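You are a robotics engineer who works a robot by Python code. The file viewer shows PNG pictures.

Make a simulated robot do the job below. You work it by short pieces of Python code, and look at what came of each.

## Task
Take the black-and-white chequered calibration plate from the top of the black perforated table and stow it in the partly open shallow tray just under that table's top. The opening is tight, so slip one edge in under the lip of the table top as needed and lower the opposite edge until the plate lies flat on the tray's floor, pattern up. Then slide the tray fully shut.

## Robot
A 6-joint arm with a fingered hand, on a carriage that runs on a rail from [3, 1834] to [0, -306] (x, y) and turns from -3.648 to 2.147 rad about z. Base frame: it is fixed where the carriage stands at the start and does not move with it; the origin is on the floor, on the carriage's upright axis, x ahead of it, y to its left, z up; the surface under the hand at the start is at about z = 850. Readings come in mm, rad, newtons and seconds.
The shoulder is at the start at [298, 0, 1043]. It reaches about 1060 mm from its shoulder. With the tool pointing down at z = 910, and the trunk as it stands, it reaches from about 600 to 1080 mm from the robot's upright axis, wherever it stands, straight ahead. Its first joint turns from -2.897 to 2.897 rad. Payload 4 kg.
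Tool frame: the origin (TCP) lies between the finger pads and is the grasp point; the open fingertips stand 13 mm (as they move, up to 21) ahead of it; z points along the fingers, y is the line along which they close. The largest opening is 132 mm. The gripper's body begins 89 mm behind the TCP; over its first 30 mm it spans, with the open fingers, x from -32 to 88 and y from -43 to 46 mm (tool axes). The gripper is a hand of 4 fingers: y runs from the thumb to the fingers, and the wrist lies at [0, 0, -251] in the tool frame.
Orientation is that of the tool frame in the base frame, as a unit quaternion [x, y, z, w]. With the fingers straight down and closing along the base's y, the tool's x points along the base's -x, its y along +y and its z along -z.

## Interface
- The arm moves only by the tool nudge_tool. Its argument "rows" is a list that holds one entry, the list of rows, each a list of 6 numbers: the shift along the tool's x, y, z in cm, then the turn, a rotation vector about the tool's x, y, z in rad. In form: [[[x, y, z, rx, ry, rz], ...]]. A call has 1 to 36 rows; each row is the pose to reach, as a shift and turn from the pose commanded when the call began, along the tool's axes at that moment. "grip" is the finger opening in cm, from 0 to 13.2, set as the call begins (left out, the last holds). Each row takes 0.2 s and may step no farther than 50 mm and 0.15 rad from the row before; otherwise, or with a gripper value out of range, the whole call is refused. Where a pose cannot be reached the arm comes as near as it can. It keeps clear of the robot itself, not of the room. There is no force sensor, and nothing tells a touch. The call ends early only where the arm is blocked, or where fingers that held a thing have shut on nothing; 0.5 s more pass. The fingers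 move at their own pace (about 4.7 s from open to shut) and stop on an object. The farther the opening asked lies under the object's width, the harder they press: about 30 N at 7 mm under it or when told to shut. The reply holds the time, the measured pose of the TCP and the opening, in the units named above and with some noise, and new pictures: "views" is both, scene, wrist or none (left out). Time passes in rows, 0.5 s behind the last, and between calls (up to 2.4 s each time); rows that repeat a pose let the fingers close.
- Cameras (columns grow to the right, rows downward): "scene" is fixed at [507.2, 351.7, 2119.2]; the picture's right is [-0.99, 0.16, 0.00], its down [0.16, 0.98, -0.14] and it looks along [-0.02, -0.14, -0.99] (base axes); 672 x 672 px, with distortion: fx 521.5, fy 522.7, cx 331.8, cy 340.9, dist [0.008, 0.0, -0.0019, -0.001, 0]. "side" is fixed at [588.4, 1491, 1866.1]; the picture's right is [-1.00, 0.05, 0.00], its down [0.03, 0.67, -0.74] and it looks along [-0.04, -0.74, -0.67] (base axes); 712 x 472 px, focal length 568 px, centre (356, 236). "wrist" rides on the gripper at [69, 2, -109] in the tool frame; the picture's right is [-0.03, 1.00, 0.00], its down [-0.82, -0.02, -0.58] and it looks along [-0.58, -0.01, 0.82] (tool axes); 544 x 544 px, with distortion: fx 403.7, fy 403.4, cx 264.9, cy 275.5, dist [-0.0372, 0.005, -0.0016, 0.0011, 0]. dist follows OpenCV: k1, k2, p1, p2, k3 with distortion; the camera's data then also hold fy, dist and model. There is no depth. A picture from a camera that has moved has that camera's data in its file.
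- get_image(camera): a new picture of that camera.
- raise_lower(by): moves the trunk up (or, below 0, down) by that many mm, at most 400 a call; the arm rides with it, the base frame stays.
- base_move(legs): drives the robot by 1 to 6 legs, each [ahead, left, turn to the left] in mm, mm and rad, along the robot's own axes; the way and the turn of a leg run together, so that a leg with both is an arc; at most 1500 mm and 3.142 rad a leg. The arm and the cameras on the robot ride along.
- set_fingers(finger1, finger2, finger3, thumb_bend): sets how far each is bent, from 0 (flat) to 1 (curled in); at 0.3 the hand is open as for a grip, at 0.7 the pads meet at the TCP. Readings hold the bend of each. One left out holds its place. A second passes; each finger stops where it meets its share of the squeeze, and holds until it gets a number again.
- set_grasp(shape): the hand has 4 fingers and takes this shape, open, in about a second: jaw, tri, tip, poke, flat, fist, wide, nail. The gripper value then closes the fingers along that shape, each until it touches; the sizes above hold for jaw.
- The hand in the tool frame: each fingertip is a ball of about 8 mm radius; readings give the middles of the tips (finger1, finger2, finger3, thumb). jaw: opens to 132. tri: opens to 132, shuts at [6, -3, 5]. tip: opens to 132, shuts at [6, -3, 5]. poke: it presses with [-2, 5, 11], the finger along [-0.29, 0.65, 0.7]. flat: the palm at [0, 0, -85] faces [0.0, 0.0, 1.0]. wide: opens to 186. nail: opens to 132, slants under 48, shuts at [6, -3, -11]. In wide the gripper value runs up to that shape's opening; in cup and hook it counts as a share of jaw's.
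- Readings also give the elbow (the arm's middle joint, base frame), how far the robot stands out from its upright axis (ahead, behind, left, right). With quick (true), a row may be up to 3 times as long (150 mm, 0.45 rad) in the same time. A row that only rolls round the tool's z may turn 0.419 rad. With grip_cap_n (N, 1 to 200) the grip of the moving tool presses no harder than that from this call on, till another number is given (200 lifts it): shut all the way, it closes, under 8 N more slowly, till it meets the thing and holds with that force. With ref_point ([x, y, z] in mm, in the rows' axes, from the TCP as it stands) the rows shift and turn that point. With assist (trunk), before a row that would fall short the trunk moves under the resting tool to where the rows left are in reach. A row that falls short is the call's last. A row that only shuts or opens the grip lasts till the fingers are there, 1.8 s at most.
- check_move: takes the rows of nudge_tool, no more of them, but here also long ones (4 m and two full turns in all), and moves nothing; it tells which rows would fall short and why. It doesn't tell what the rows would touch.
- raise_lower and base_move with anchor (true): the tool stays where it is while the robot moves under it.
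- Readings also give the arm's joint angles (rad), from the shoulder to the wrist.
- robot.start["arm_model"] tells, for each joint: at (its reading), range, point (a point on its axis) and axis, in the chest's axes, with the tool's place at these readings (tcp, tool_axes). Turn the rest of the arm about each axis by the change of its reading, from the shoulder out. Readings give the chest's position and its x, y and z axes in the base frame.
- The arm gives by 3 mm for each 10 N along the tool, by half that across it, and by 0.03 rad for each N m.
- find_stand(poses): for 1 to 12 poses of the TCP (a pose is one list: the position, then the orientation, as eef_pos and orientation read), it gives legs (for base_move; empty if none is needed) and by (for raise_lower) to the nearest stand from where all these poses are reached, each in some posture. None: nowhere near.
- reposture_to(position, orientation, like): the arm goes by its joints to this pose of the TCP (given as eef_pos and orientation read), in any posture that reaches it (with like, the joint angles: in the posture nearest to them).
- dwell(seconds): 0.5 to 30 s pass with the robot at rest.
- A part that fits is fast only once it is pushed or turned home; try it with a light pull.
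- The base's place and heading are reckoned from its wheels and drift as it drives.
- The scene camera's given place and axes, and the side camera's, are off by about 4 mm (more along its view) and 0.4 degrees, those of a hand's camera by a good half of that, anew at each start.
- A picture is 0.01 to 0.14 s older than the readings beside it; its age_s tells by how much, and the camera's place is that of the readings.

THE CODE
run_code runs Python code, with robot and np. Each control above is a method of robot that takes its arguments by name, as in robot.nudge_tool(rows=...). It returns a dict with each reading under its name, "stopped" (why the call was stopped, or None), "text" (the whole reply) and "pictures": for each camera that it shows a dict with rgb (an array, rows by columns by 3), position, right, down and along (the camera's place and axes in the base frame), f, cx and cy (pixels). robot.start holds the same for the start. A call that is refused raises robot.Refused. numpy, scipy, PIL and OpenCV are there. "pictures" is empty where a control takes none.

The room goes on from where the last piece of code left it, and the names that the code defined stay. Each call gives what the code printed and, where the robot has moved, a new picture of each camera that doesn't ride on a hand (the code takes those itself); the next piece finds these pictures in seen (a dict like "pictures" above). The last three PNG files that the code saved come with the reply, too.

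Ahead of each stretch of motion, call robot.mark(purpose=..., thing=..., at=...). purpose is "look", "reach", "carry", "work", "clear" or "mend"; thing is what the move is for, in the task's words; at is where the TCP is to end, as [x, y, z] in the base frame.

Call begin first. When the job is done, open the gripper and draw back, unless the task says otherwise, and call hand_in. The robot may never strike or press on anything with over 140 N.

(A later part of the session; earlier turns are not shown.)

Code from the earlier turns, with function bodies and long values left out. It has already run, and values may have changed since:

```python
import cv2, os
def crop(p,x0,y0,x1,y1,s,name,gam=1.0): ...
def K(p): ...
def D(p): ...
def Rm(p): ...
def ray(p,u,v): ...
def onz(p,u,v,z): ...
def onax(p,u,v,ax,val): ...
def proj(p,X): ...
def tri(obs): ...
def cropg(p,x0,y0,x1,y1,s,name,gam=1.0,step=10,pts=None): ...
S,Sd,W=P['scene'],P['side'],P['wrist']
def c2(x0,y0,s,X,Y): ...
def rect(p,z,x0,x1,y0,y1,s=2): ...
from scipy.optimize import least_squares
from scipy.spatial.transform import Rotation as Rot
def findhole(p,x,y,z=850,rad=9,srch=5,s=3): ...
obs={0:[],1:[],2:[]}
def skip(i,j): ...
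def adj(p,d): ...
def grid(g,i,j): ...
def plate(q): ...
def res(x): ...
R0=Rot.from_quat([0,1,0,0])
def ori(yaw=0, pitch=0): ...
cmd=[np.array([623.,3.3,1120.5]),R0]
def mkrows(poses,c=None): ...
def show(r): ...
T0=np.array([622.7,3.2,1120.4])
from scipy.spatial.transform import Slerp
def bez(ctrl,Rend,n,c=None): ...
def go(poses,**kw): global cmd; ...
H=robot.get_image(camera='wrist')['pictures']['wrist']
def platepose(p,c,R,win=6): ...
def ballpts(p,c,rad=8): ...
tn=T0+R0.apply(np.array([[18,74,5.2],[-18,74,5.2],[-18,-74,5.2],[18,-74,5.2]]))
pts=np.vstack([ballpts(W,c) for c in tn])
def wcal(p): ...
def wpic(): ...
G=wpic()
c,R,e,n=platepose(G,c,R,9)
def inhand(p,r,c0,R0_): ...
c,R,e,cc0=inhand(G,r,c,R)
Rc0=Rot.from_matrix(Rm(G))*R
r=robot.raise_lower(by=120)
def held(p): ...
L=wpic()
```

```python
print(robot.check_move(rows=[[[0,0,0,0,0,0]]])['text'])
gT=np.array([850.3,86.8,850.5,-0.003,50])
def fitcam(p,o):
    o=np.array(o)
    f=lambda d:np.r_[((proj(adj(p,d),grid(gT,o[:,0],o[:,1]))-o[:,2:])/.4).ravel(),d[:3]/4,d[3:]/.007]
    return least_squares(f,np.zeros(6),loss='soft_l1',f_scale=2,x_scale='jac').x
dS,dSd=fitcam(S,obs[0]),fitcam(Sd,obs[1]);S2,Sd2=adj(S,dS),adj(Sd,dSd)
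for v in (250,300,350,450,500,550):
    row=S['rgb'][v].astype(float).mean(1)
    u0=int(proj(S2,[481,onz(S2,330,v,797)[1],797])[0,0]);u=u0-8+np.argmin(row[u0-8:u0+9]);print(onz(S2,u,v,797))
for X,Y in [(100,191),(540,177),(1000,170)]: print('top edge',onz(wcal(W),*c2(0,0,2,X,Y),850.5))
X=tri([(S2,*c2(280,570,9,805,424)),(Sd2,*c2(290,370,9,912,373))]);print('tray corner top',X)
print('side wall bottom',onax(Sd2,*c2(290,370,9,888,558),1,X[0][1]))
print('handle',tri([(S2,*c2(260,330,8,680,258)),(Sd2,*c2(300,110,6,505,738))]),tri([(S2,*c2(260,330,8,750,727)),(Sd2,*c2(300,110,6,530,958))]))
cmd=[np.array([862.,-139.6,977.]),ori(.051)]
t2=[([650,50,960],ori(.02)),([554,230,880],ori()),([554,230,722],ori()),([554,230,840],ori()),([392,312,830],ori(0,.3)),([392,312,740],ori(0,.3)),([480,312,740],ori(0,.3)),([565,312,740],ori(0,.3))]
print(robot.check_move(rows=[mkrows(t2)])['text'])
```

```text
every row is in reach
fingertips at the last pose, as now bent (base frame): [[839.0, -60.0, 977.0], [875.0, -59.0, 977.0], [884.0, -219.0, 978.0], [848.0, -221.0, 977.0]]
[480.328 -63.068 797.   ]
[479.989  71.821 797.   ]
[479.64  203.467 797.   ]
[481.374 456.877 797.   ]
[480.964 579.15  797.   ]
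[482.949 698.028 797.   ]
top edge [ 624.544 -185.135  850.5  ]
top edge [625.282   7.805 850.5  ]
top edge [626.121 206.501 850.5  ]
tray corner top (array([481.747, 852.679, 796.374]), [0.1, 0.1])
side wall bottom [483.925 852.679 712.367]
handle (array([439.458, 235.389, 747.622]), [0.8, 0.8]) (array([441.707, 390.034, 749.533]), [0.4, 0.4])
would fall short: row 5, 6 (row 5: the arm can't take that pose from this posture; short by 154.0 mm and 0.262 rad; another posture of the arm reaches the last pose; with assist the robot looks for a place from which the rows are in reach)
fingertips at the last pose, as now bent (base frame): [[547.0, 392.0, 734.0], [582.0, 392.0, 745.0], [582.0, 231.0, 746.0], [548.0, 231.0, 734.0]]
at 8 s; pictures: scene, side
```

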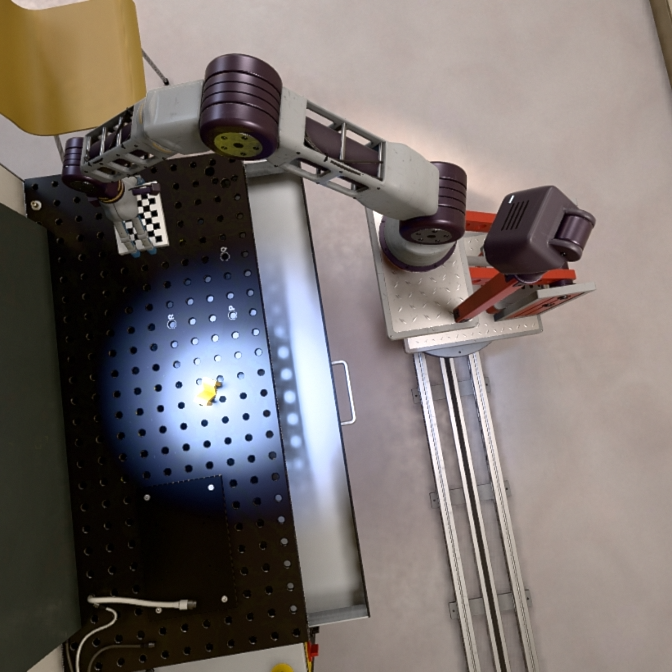

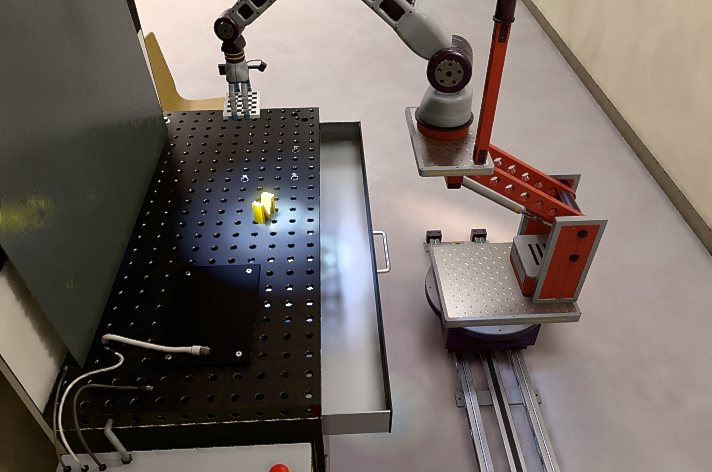

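```python
cmd=[np.array([861.5,-139.7,978.]),ori(.051)]
AM=robot.start['arm_model'];q0=np.array(AM['at']);PT=np.array(AM['point']);AX=np.array(AM['axis'])
def fk(q,ch):
    R=np.eye(3);t=np.zeros(3)
    for i in range(7):
        if i==2: continue
        Ri=Rot.from_rotvec(AX[i]*(q[i]-q0[i])).as_matrix()
        t=t+R@(PT[i]-Ri@PT[i]);R=R@Ri
    return np.array(ch)+t+R@np.array(AM['tcp']),Rot.from_matrix(R@np.array(AM['tool_axes']).T)
def ik(p,R,q,ch):
    f=lambda z:np.r_[fk(z,ch)[0]-p,300*(fk(z,ch)[1]*R.inv()).as_rotvec(),3*(z-q)]
    return least_squares(f,q).x
qc=np.array(r['joint angles']);ch=r['chest position'];print(fk(qc,ch)[0])
def trace(t,q=None,ch_=None,n=5):
    q=qc.copy() if q is None else q;p0,Ra=cmd
    for p,R in t:
        sl=Slerp([0,1],Rot.concatenate([Ra,R]))
        for s in np.arange(1,n+1)/n: q=ik(p0+(np.array(p)-p0)*s,sl(s),q,ch_ or ch)
        p0,Ra=np.array(p,float),R;print(p,q.round(2))
for y in (0,100,230,380):
    t2=[([554,y,880],ori()),([554,y,800],ori()),([554,y,722],ori())];trace(t2);print(robot.check_move(rows=[mkrows(t2)])['text'].split('\n')[0])
for pt in (0,.1,.2):
    t3=t2+[([554,380,840],ori()),([395,325,830],ori(0,pt)),([395,325,740],ori(0,pt)),([480,325,740],ori(0,pt)),([565,325,740],ori(0,pt))]
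    trace(t3);print(robot.check_move(rows=[mkrows(t3)])['text'].split('\n')[0])
```

```text
[ 862.15  -140.521  976.815]
[554, 0, 880] [-0.    0.53 -0.    2.56  0.    0.05 -1.57]
[554, 0, 800] [-0.    0.79  0.    2.51  0.   -0.16 -1.57]
[554, 0, 722] [-0.    1.03  0.    2.42  0.   -0.31 -1.57]
every row is in reach
[554, 100, 880] [-0.31  0.54  0.    2.52  0.    0.08 -1.26]
[554, 100, 800] [-0.31  0.79 -0.    2.47  0.   -0.12 -1.26]
[554, 100, 722] [-0.31  1.02  0.    2.38  0.   -0.26 -1.26]
every row is in reach
[554, 230, 880] [-0.64  0.59  0.    2.35  0.    0.21 -0.93]
[554, 230, 800] [-0.64  0.8   0.    2.31 -0.    0.03 -0.93]
[554, 230, 722] [-0.64  1.01  0.    2.22  0.   -0.09 -0.93]
every row is in reach
[554, 380, 880] [-0.89  0.7   0.    2.03  0.    0.41 -0.68]
[554, 380, 800] [-0.89  0.87  0.    2.   -0.    0.27 -0.68]
[554, 380, 722] [-0.89  1.05  0.    1.93 -0.    0.17 -0.68]
every row is in reach
[554, 380, 880] [-0.89  0.7   0.    2.03  0.    0.41 -0.68]
[554, 380, 800] [-0.89  0.87  0.    2.   -0.    0.27 -0.68]
[554, 380, 722] [-0.89  1.05  0.    1.93 -0.    0.17 -0.68]
[554, 380, 840] [-0.89  0.78  0.    2.02 -0.    0.34 -0.68]
[395, 325, 830] [-1.14  0.71  0.    2.4   0.    0.03 -0.43]
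[395, 325, 740] [-1.14  0.96  0.    2.32  0.   -0.14 -0.43]
[480, 325, 740] [-0.95  0.97  0.    2.2  -0.   -0.03 -0.62]
[565, 325, 740] [-0.79  0.99  0.    2.05 -0.    0.11 -0.78]
every row is in reach
[554, 380, 880] [-0.89  0.7   0.    2.03  0.    0.41 -0.68]
[554, 380, 800] [-0.89  0.87  0.    2.   -0.    0.27 -0.68]
[554, 380, 722] [-0.89  1.05  0.    1.93 -0.    0.17 -0.68]
[554, 380, 840] [-0.89  0.78  0.    2.02 -0.    0.34 -0.68]
[395, 325, 830] [-1.2   0.71  0.    2.42 -1.84  0.1   1.47]
[395, 325, 740] [-1.2   0.97  0.    2.34 -2.71  0.22  2.35]
[480, 325, 740] [-1.    0.97  0.    2.24 -2.53  0.15  1.96]
[565, 325, 740] [-0.83  0.98  0.    2.1  -1.65  0.07  0.91]
every row is in reach
[554, 380, 880] [-0.89  0.7   0.    2.03  0.    0.41 -0.68]
[554, 380, 800] [-0.89  0.87  0.    2.   -0.    0.27 -0.68]
[554, 380, 722] [-0.89  1.05  0.    1.93 -0.    0.17 -0.68]
[554, 380, 840] [-0.89  0.78  0.    2.02 -0.    0.34 -0.68]
[395, 325, 830] [-1.27  0.72  0.    2.45 -1.97  0.21  1.68]
[395, 325, 740] [-1.27  0.98  0.    2.36 -2.49  0.32  2.21]
[480, 325, 740] [-1.05  0.98  0.    2.27 -2.43  0.27  1.92]
[565, 325, 740] [-0.88  0.98  0.    2.14 -2.19  0.19  1.49]
every row is in reach
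at 8 s; pictures: scene, side
```

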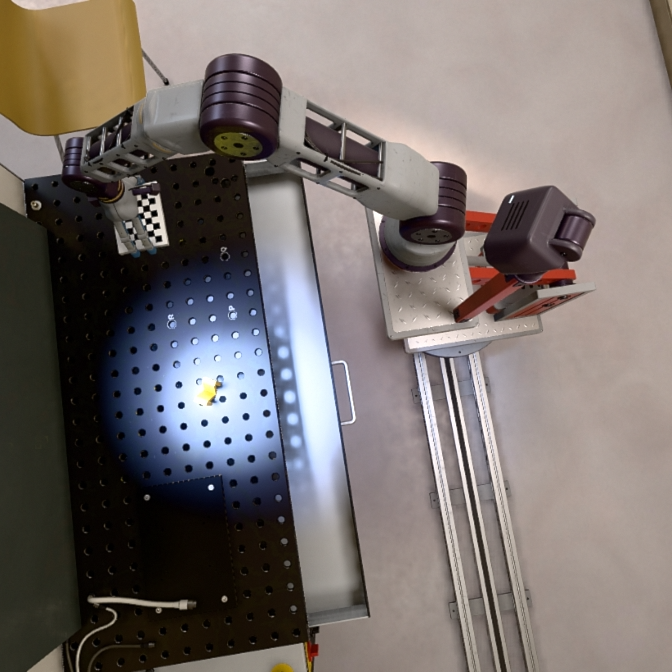

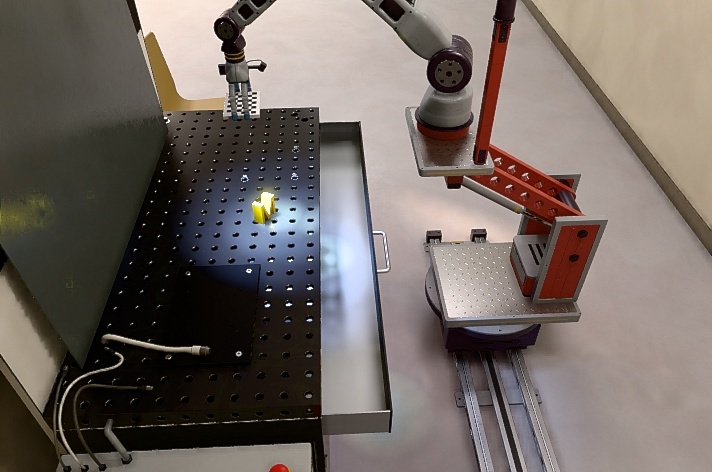

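```python
robot.mark(purpose='carry',thing='chequered calibration plate',at=[554,370,722])
path=bez([[640,110,990],[554.5,370,975],[554.5,370,872]],ori(-.005),22)
print(max(np.linalg.norm(a[0]-b[0]) for a,b in zip(path,path[1:])))
print(robot.check_move(rows=[mkrows(path)])['text'])
r=go(path,views='none')
L=wpic();c,R=held(L)
cropg(L,0,0,544,544,2,'a.png',0.7,step=50,pts=np.vstack([proj(L,[[482.5,y,797] for y in range(250,500,20)]),proj(L,[[626.5,y,850.5] for y in range(250,500,20)])]))
s_=robot.get_image(camera='side')['pictures']['side'];cropg(s_,280,150,420,300,7,'b.png',0.8)
```

```text
41.3444288459817
every row is in reach
fingertips at the last pose, as now bent (base frame): [[537.0, 450.0, 871.0], [573.0, 450.0, 871.0], [572.0, 289.0, 872.0], [536.0, 289.0, 871.0]]
stopped None
t 13.4
eef_pos [553.9, 369.3, 872.2]
orientation [0.003, 1.0, -0.001, -0.002]
gripper_width 147.8
bend [0.24, 0.24, 0.25, 0.17]
fingertips [[18.1, 80.8, 1.0], [-17.6, 80.4, 0.5], [-18.6, -79.8, 1.1], [17.5, -80.0, 1.2]]
joint angles [-0.874, 0.707, 0.0, 2.054, 0.002, 0.384, -0.691]
chest position [245.3, -0.3, 1160.4]
plate [554.944 370.538 875.52 ] [ 0.003 -0.003 -0.005] 0.06945323158646488 slip [ 0.148 -0.257  0.37 ]
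at 13 s; pictures: scene, side, a.png, b.png
```

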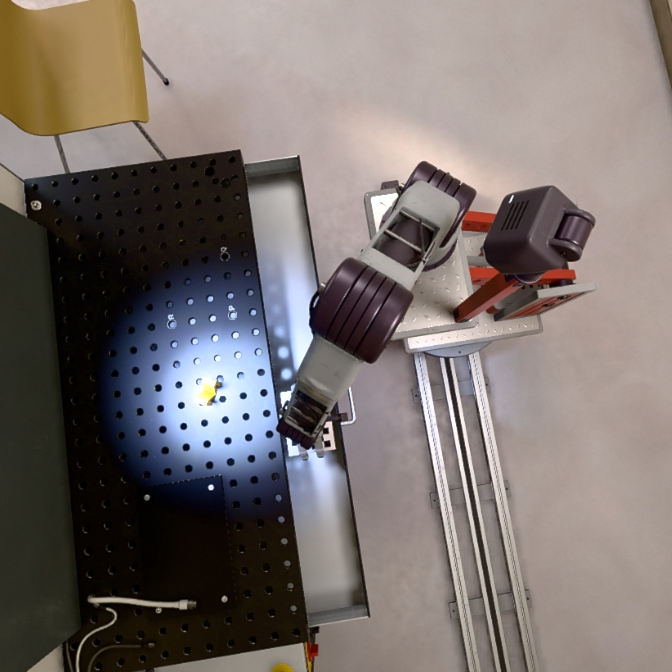

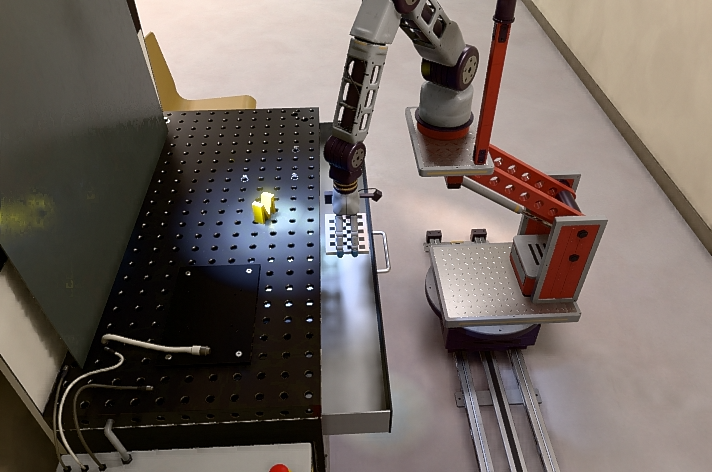

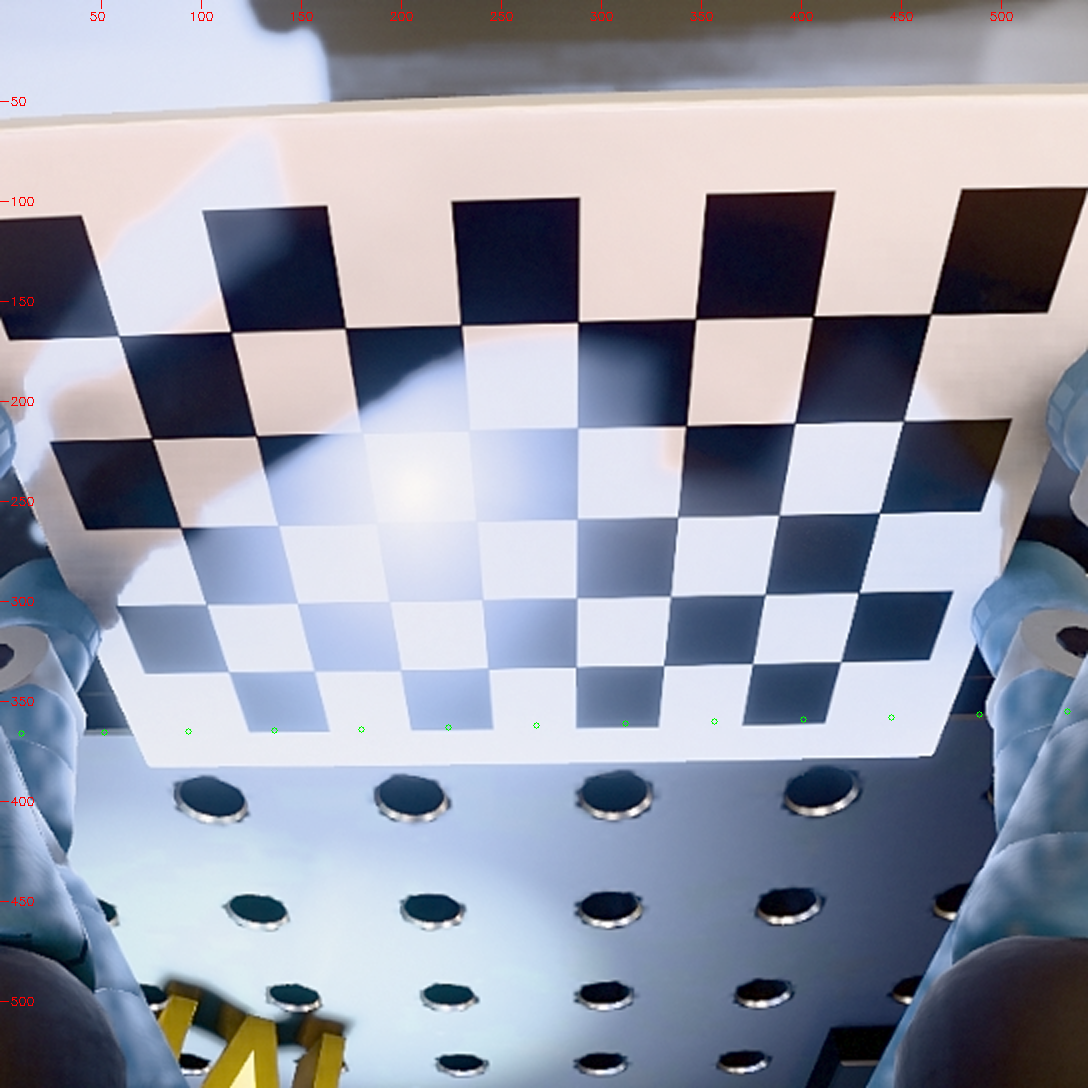

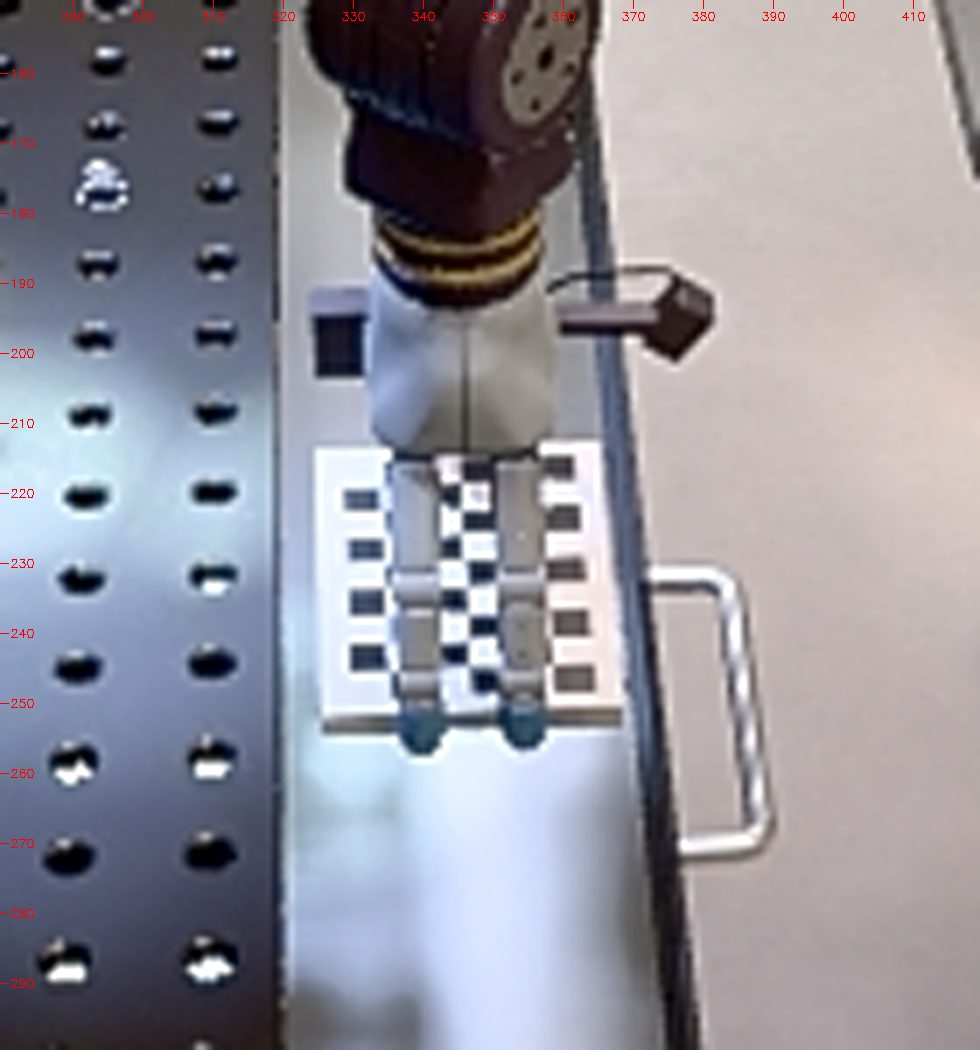

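```python
path=bez([[554.5,370,727]],ori(-.005),11)[:-1]+[(np.array([554.5,370,z]),ori(-.005)) for z in(728,725.3,724)]
r=go(path,views='none')
L=wpic();c,R=held(L)
cropg(L,0,0,544,544,2,'a.png',0.7,step=50)
s_=robot.get_image(camera='side')['pictures']['side'];cropg(s_,280,190,420,320,7,'b.png',0.8)
```

```text
stopped None
t 16.3
eef_pos [554.1, 370.4, 723.8]
orientation [0.003, 1.0, -0.001, -0.001]
gripper_width 147.8
bend [0.24, 0.24, 0.25, 0.19]
fingertips [[18.1, 80.8, 1.0], [-17.6, 80.4, 0.5], [-18.6, -79.8, 1.1], [17.5, -80.0, 1.2]]
joint angles [-0.874, 1.04, 0.0, 1.95, 0.007, 0.154, -0.695]
chest position [245.2, -0.3, 1160.4]
plate [554.68  368.979 726.996] [ 0.004 -0.005 -0.005] 0.08795544514521225 slip [ 0.038 -0.306  0.439]
at 16 s; pictures: scene, side, a.png, b.png
```

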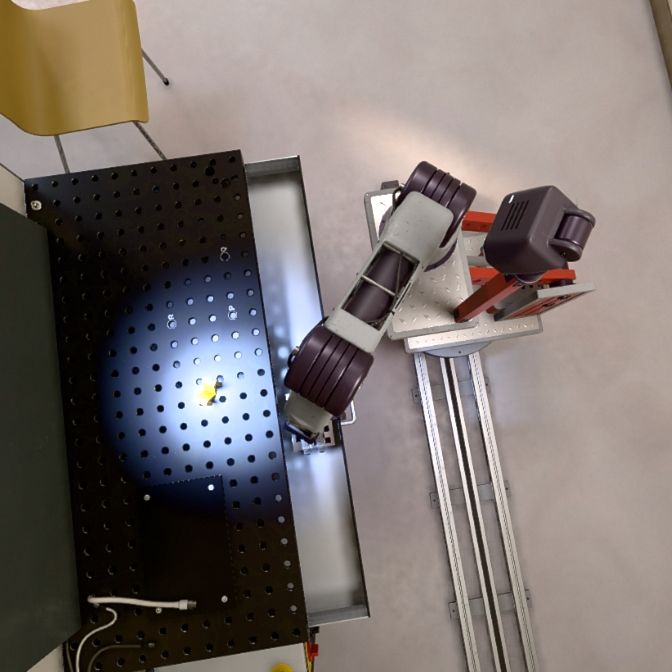

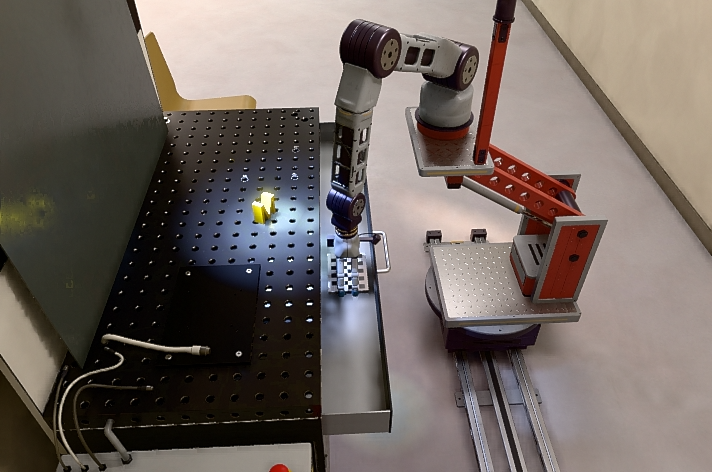

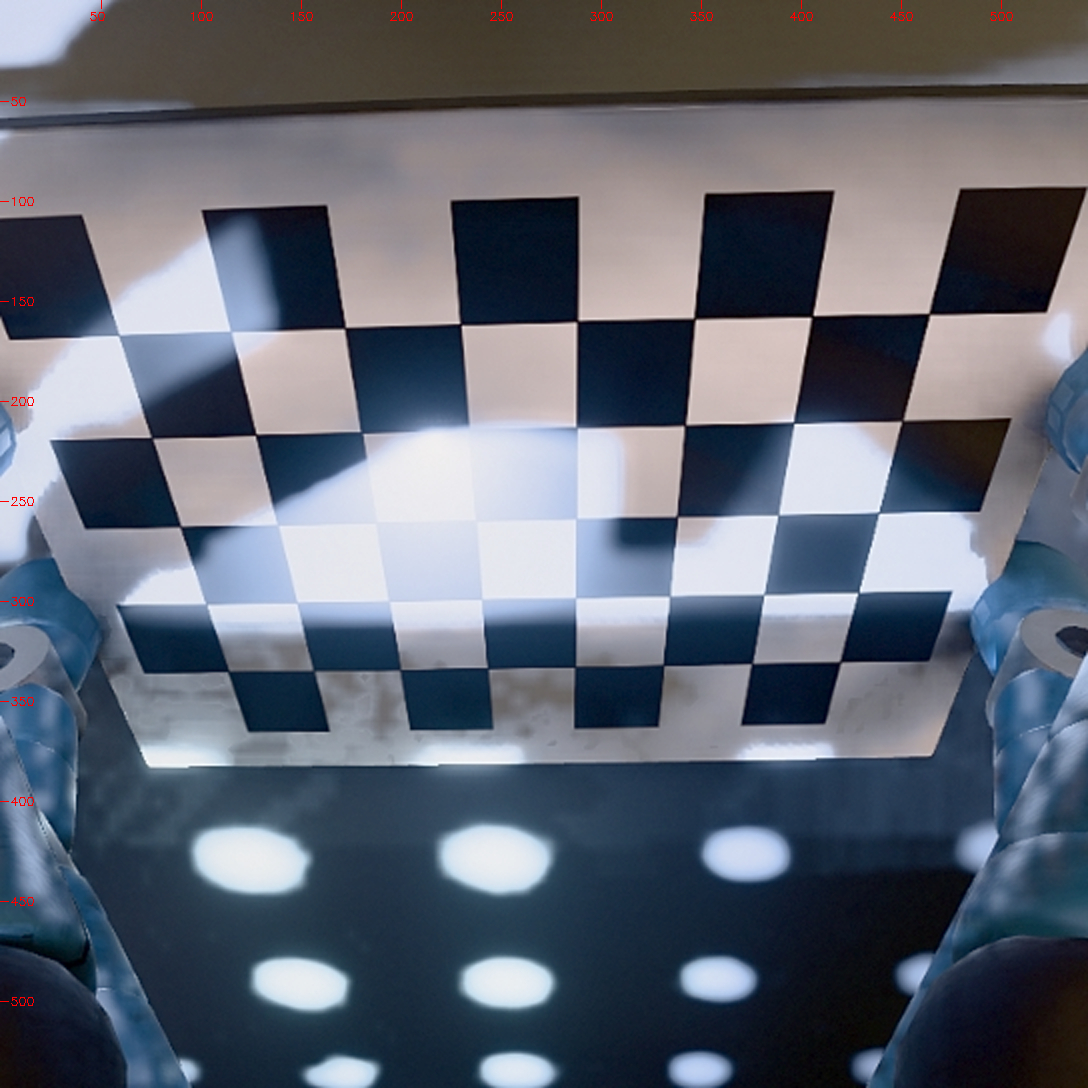

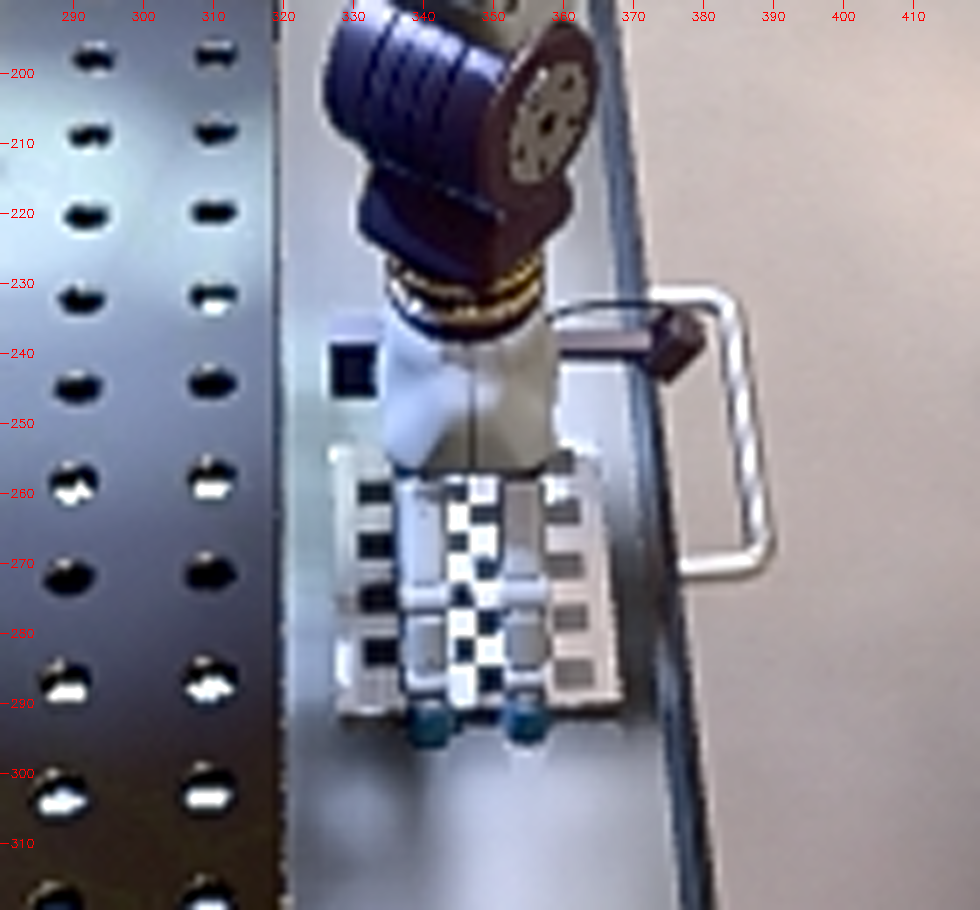

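```python
def blobs(p,box,thr,amin):
    x0,y0,x1,y1=box;g=cv2.GaussianBlur(p['rgb'][y0:y1,x0:x1].mean(2),(0,0),.8)
    n,l,st,ce=cv2.connectedComponentsWithStats((g>thr).astype(np.uint8))
    return [ce[i]+[x0,y0] for i in range(1,n) if amin<st[i,4]<3000]
bl=blobs(L,(70,400,420,520),110,300)
sp=[c2(260,330,8,*q) for q in[(186,181),(211,356),(238,535),(263,713),(288,892)]]
wsp=[c2(0,0,2,*q) for q in[(525,85),(634,83),(742,81),(849,78),(958,77)]]
for z in(708,711,714,717):
    a=np.array([onz(S2,*q,z) for q in sp]);b=np.array([onz(L,*q,z) for q in bl]);b=b[np.lexsort((b[:,1],b[:,0]>700))]
    w=np.array([onz(wcal(W),*q,z) for q in wsp])
    print(z,np.polyfit(range(5),a[:,1],1)[0],np.polyfit(range(5),w[:,1],1)[0],a[:,0].mean(),w[:,0].mean(),np.diff(b[:,1]),b[:,0])
```

```text
708 60.21812369451855 60.730347671675865 600.5199489895928 603.089965032793 [  62.213   62.768 -125.285   62.385   62.317] [667.171 667.718 668.061 730.685 730.828 730.733]
711 60.090307415023204 60.378389593189766 600.324424749361 602.8235562281492 [  60.661   61.202 -122.16    60.828   60.762] [662.731 663.265 663.599 724.66  724.8   724.707]
714 59.96249113552782 60.026431514703695 600.1289005091294 602.5571474235056 [  59.108   59.636 -119.034   59.272   59.208] [658.29  658.811 659.136 718.636 718.771 718.681]
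717 59.834674856032414 59.674473436217596 599.9333762688977 602.2907386188621 [  57.556   58.07  -115.908   57.715   57.653] [653.85  654.357 654.674 712.611 712.743 712.655]
at 16 s; pictures: none, as the robot has not moved
```

```python
r=go([(np.array([554.5,370,z]),ori(-.005)) for z in(722,720.7)],views='none')
L=wpic();c,R=held(L)
robot.mark(purpose='clear',thing='chequered calibration plate',at=[548,368,835])
r=go([tuple(cmd)],grip=16.2,views='none')
L=wpic();c,R=held(L)
r=go(bez([[554.5,370,800],[546,368,832]],ori(-.005),6),views='none')
L=wpic()
for w in(8,5): c,R,e,n=platepose(L,c,R,w)
print(c,R.as_rotvec(),e)
cropg(L,0,0,544,544,2,'a.png',0.7,step=50)
```

```text
stopped None
t 16.9
eef_pos [556.1, 370.1, 722.9]
orientation [0.003, 1.0, -0.002, -0.002]
gripper_width 147.8
bend [0.24, 0.24, 0.25, 0.19]
fingertips [[18.1, 80.8, 1.0], [-17.6, 80.4, 0.5], [-18.6, -79.8, 1.1], [17.5, -80.0, 1.2]]
joint angles [-0.874, 1.044, 0.0, 1.943, -0.002, 0.161, -0.688]
chest position [245.1, -0.3, 1160.5]
plate [553.805 369.724 726.35 ] [ 0.001 -0.001 -0.006] 0.09852367559763309 slip [ 0.075 -0.211  0.136]
stopped None
t 18.4
eef_pos [555.0, 370.6, 720.2]
orientation [0.003, 1.0, -0.001, -0.001]
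gripper_width 162.7
bend [0.16, 0.16, 0.16, 0.09]
fingertips [[17.9, 89.1, -4.7], [-18.2, 89.5, -4.6], [-17.8, -88.8, -5.1], [17.1, -88.8, -4.1]]
joint angles [-0.874, 1.049, 0.0, 1.944, 0.007, 0.152, -0.696]
chest position [245.2, -0.3, 1160.4]
plate [555.185 369.979 726.578] [ 0.001 -0.    -0.007] 0.10935114093121001 slip [ 0.438  1.138 -1.861]
stopped None
t 20.1
eef_pos [546.0, 367.1, 831.5]
orientation [0.003, 1.0, -0.001, -0.001]
gripper_width 162.1
bend [0.16, 0.16, 0.16, 0.1]
fingertips [[17.9, 89.1, -4.7], [-17.4, 89.0, -3.7], [-17.8, -88.8, -5.1], [17.1, -88.8, -4.1]]
joint angles [-0.883, 0.789, 0.0, 2.061, 0.003, 0.295, -0.684]
chest position [245.3, -0.3, 1160.3]
[554.271 369.992 726.079] [ 0.003  0.    -0.004] 0.0775279216481124
at 20 s; pictures: scene, side, a.png
```

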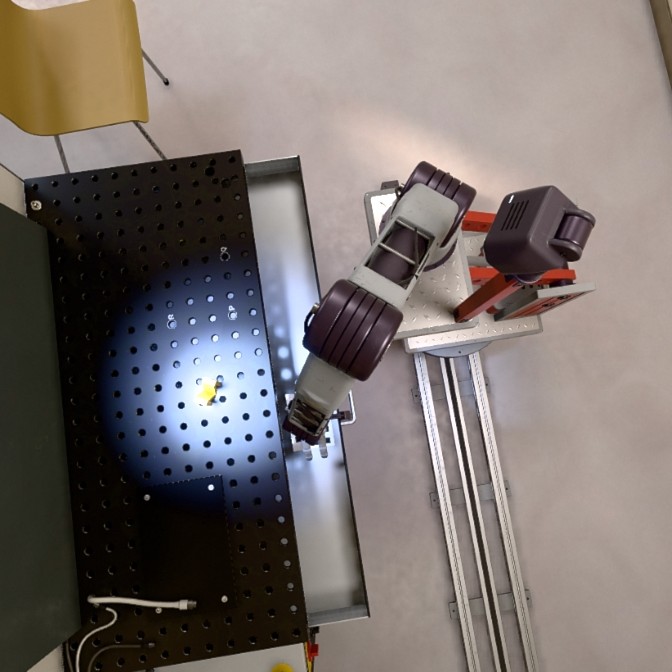

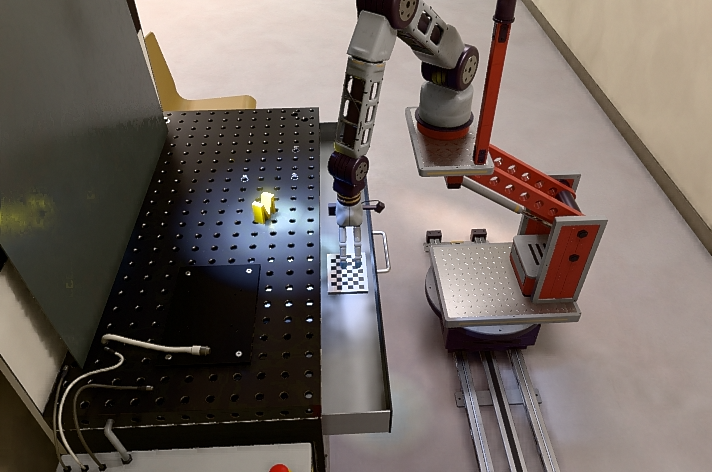

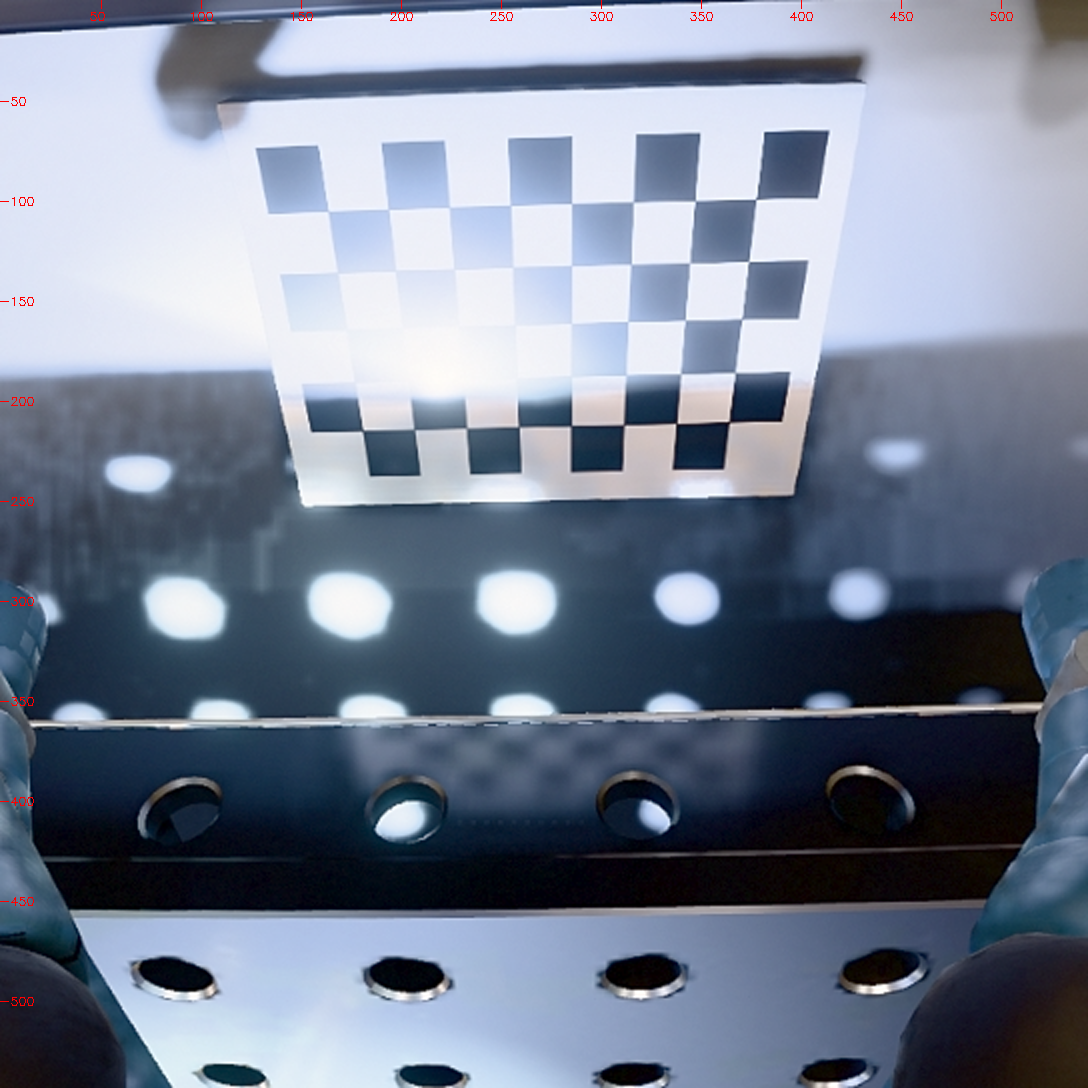

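```python
qc=np.array(r['joint angles'])
def ori2(pt,ro): return Rot.from_rotvec([0,0,-.004])*Rot.from_rotvec([0,-pt,0])*Rot.from_rotvec([-ro,0,0])*R0
for pt,ro in((0,0),(0,.15),(.06,.18),(.1,.2),(.1,.25)):
    Rp=ori2(pt,ro);print(pt,ro,Rp.apply([0,0,1]))
    t3=[([400,320,825],Rp),([395,312,738],Rp),([480,312,738],Rp),([556,312,738],Rp),([500,312,780],Rp)]
    trace(t3);print(robot.check_move(rows=[mkrows(t3)])['text'].split('\n')[0])
for q in[(697,330),(715,470),(748,680)]: print(onz(S2,*c2(260,330,8,*q),748.5))
```

```text
0 0 [ 0.  0. -1.]
[400, 320, 825] [-1.12  0.72  0.    2.41  0.01  0.01 -0.46]
[395, 312, 738] [-1.12  0.97 -0.    2.35  0.   -0.18 -0.44]
[480, 312, 738] [-0.93  0.97 -0.    2.23  0.   -0.06 -0.64]
[556, 312, 738] [-0.79  0.98 -0.    2.09 -0.    0.07 -0.78]
[500, 312, 780] [-0.89  0.86 -0.    2.24 -0.    0.04 -0.68]
every row is in reach
0 0.15 [-0.001 -0.149 -0.989]
[400, 320, 825] [-1.16  0.75 -0.    2.31 -0.26  0.23 -0.15]
[395, 312, 738] [-1.17  0.98  0.    2.25 -0.84  0.08  0.45]
[480, 312, 738] [-0.98  0.98  0.    2.14 -0.53  0.16 -0.05]
[556, 312, 738] [-0.84  1.    0.    2.01 -0.39  0.26 -0.34]
[500, 312, 780] [-0.94  0.88  0.    2.15 -0.37  0.24 -0.26]
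every row is in reach
0.06 0.18 [ 0.058 -0.179 -0.982]
[400, 320, 825] [-1.2   0.75 -0.    2.3  -0.47  0.26  0.11]
[395, 312, 738] [-1.21  0.98 -0.    2.25 -1.08  0.13  0.74]
[480, 312, 738] [-1.02  0.99 -0.    2.14 -0.83  0.2   0.29]
[556, 312, 738] [-0.88  1.01 -0.    2.02 -0.63  0.27 -0.06]
[500, 312, 780] [-0.98  0.89 -0.    2.16 -0.61  0.26  0.02]
every row is in reach
0.1 0.2 [ 0.097 -0.199 -0.975]
[400, 320, 825] [-1.23  0.76  0.    2.3  -0.58  0.29  0.25]
[395, 312, 738] [-1.24  0.99  0.    2.24 -1.14  0.17  0.82]
[480, 312, 738] [-1.04  0.99 -0.    2.14 -0.96  0.23  0.45]
[556, 312, 738] [-0.9   1.01 -0.    2.02 -0.78  0.29  0.11]
[500, 312, 780] [-1.    0.89 -0.    2.16 -0.74  0.28  0.18]
every row is in reach
0.1 0.25 [ 0.096 -0.248 -0.964]
[400, 320, 825] [-1.24  0.77 -0.    2.26 -0.51  0.36  0.19]
[395, 312, 738] [-1.25  0.99 -0.    2.21 -0.86  0.23  0.55]
[480, 312, 738] [-1.06  1.   -0.    2.11 -0.81  0.29  0.31]
[556, 312, 738] [-0.92  1.02 -0.    1.99 -0.71  0.36  0.06]
[500, 312, 780] [-1.02  0.9  -0.    2.13 -0.67  0.35  0.12]
every row is in reach
[438.545 259.748 748.5  ]
[440.015 306.019 748.5  ]
[440.258 374.984 748.5  ]
at 20 s; pictures: scene, side
```

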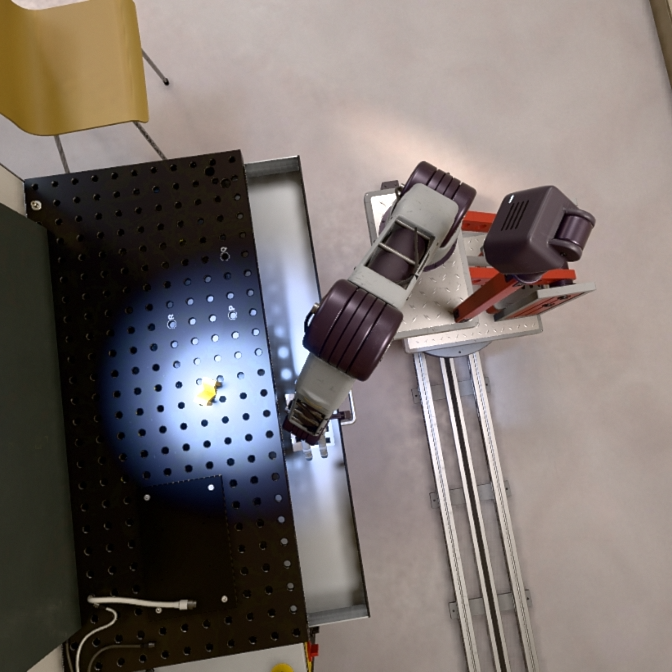

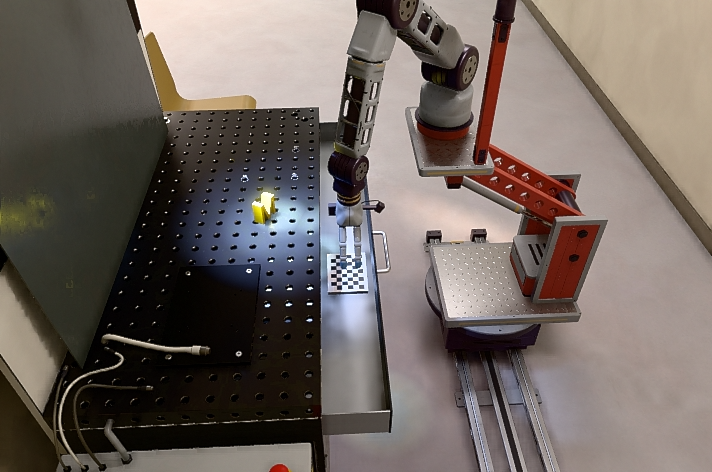

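```python
Rp=ori2(.08,.24)
path=bez([[430,335,868],[385,314,832],[397,311,737]],Rp,14)
print(np.array([p for p,_ in path]).round())
print(robot.check_move(rows=[mkrows(path)])['text'])
robot.mark(purpose='reach',thing="tray's handle",at=[397,311,737])
r=go(path,grip=7.0,views='none')
L=wpic()
cropg(L,0,0,544,544,2,'a.png',0.7,step=50,pts=proj(L,[[439.5,y,748.5] for y in range(232,400,20)]))
s_=robot.get_image(camera='side')['pictures']['side'];cropg(s_,310,190,450,320,7,'b.png',0.8)
```

```text
[[540. 366. 834.]
 [530. 363. 837.]
 [516. 359. 840.]
 [498. 354. 843.]
 [478. 348. 846.]
 [456. 340. 845.]
 [434. 332. 839.]
 [415. 325. 826.]
 [403. 319. 808.]
 [397. 315. 788.]
 [395. 313. 769.]
 [395. 312. 754.]
 [396. 311. 743.]
 [397. 311. 737.]]
every row is in reach
fingertips at the last pose, as now bent (base frame): [[381.0, 399.0, 719.0], [417.0, 399.0, 721.0], [413.0, 226.0, 763.0], [377.0, 226.0, 760.0]]
stopped None
t 23.4
eef_pos [398.6, 311.5, 735.2]
orientation [0.009, 0.992, -0.119, 0.037]
gripper_width 69.5
bend [0.49, 0.49, 0.49, 0.49]
fingertips [[17.8, 42.4, 4.5], [-17.6, 42.7, 5.5], [-18.6, -42.2, 3.9], [18.4, -42.4, 4.9]]
joint angles [-1.223, 0.998, 0.0, 2.206, -0.813, 0.206, 0.487]
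chest position [245.2, -0.2, 1160.4]
at 23 s; pictures: scene, side, a.png, b.png
```

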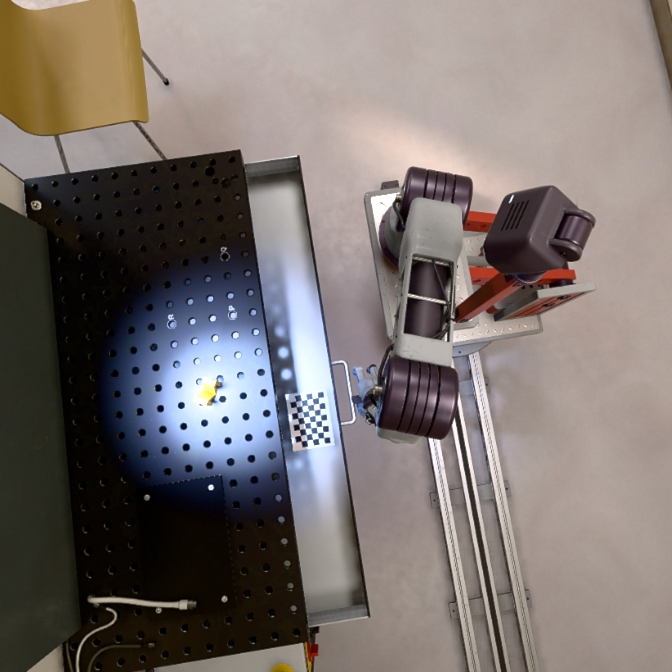

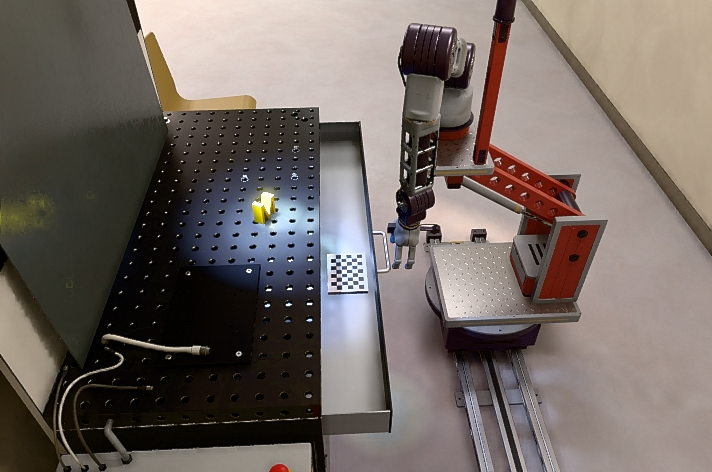

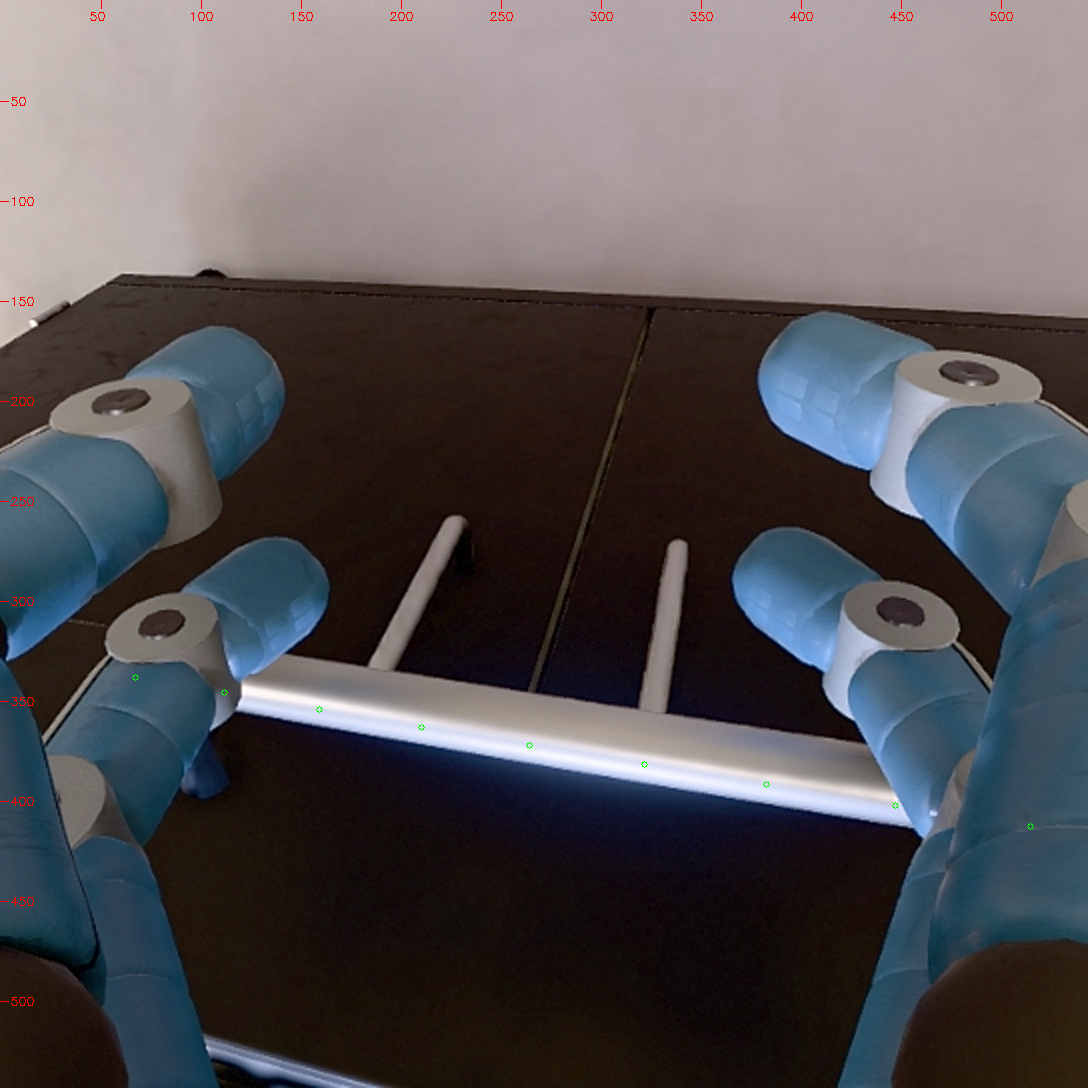

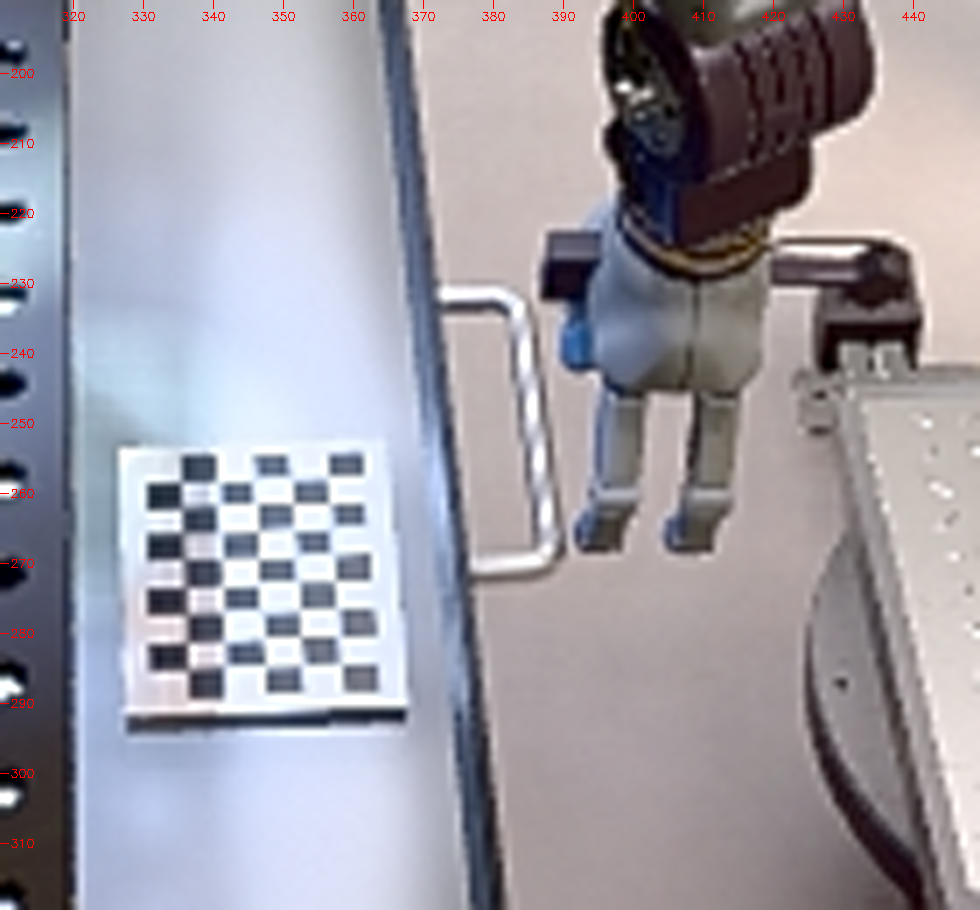

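```python
path=bez([[553,311,734]],Rp,14)
print(robot.check_move(rows=[mkrows(path)])['text'])
robot.mark(purpose='work',thing='tray',at=[556,311,734])
r=go(path,views='none')
def look():
    global L,s_,c_
    L=wpic();cropg(L,0,0,544,544,2,'a.png',0.55,step=50)
    s_=robot.get_image(camera='side')['pictures']['side'];cropg(s_,290,370,380,460,10,'b.png',0.6)
    c_=robot.get_image(camera='scene')['pictures']['scene'];cropg(c_,270,560,360,660,10,'c.png',0.6)
look()
```

```text
every row is in reach
fingertips at the last pose, as now bent (base frame): [[536.0, 351.0, 717.0], [572.0, 352.0, 720.0], [570.0, 269.0, 740.0], [534.0, 269.0, 737.0]]
stopped None
t 26.6
eef_pos [552.6, 312.6, 733.3]
orientation [0.006, 0.992, -0.121, 0.039]
gripper_width 69.7
bend [0.49, 0.49, 0.49, 0.49]
fingertips [[17.8, 42.4, 4.5], [-17.8, 42.7, 6.0], [-18.4, -43.0, 4.9], [18.4, -42.4, 4.9]]
joint angles [-0.913, 1.03, 0.0, 1.983, -0.649, 0.344, -0.009]
chest position [245.2, -0.3, 1160.4]
at 27 s; pictures: scene, side, a.png, b.png, c.png
```

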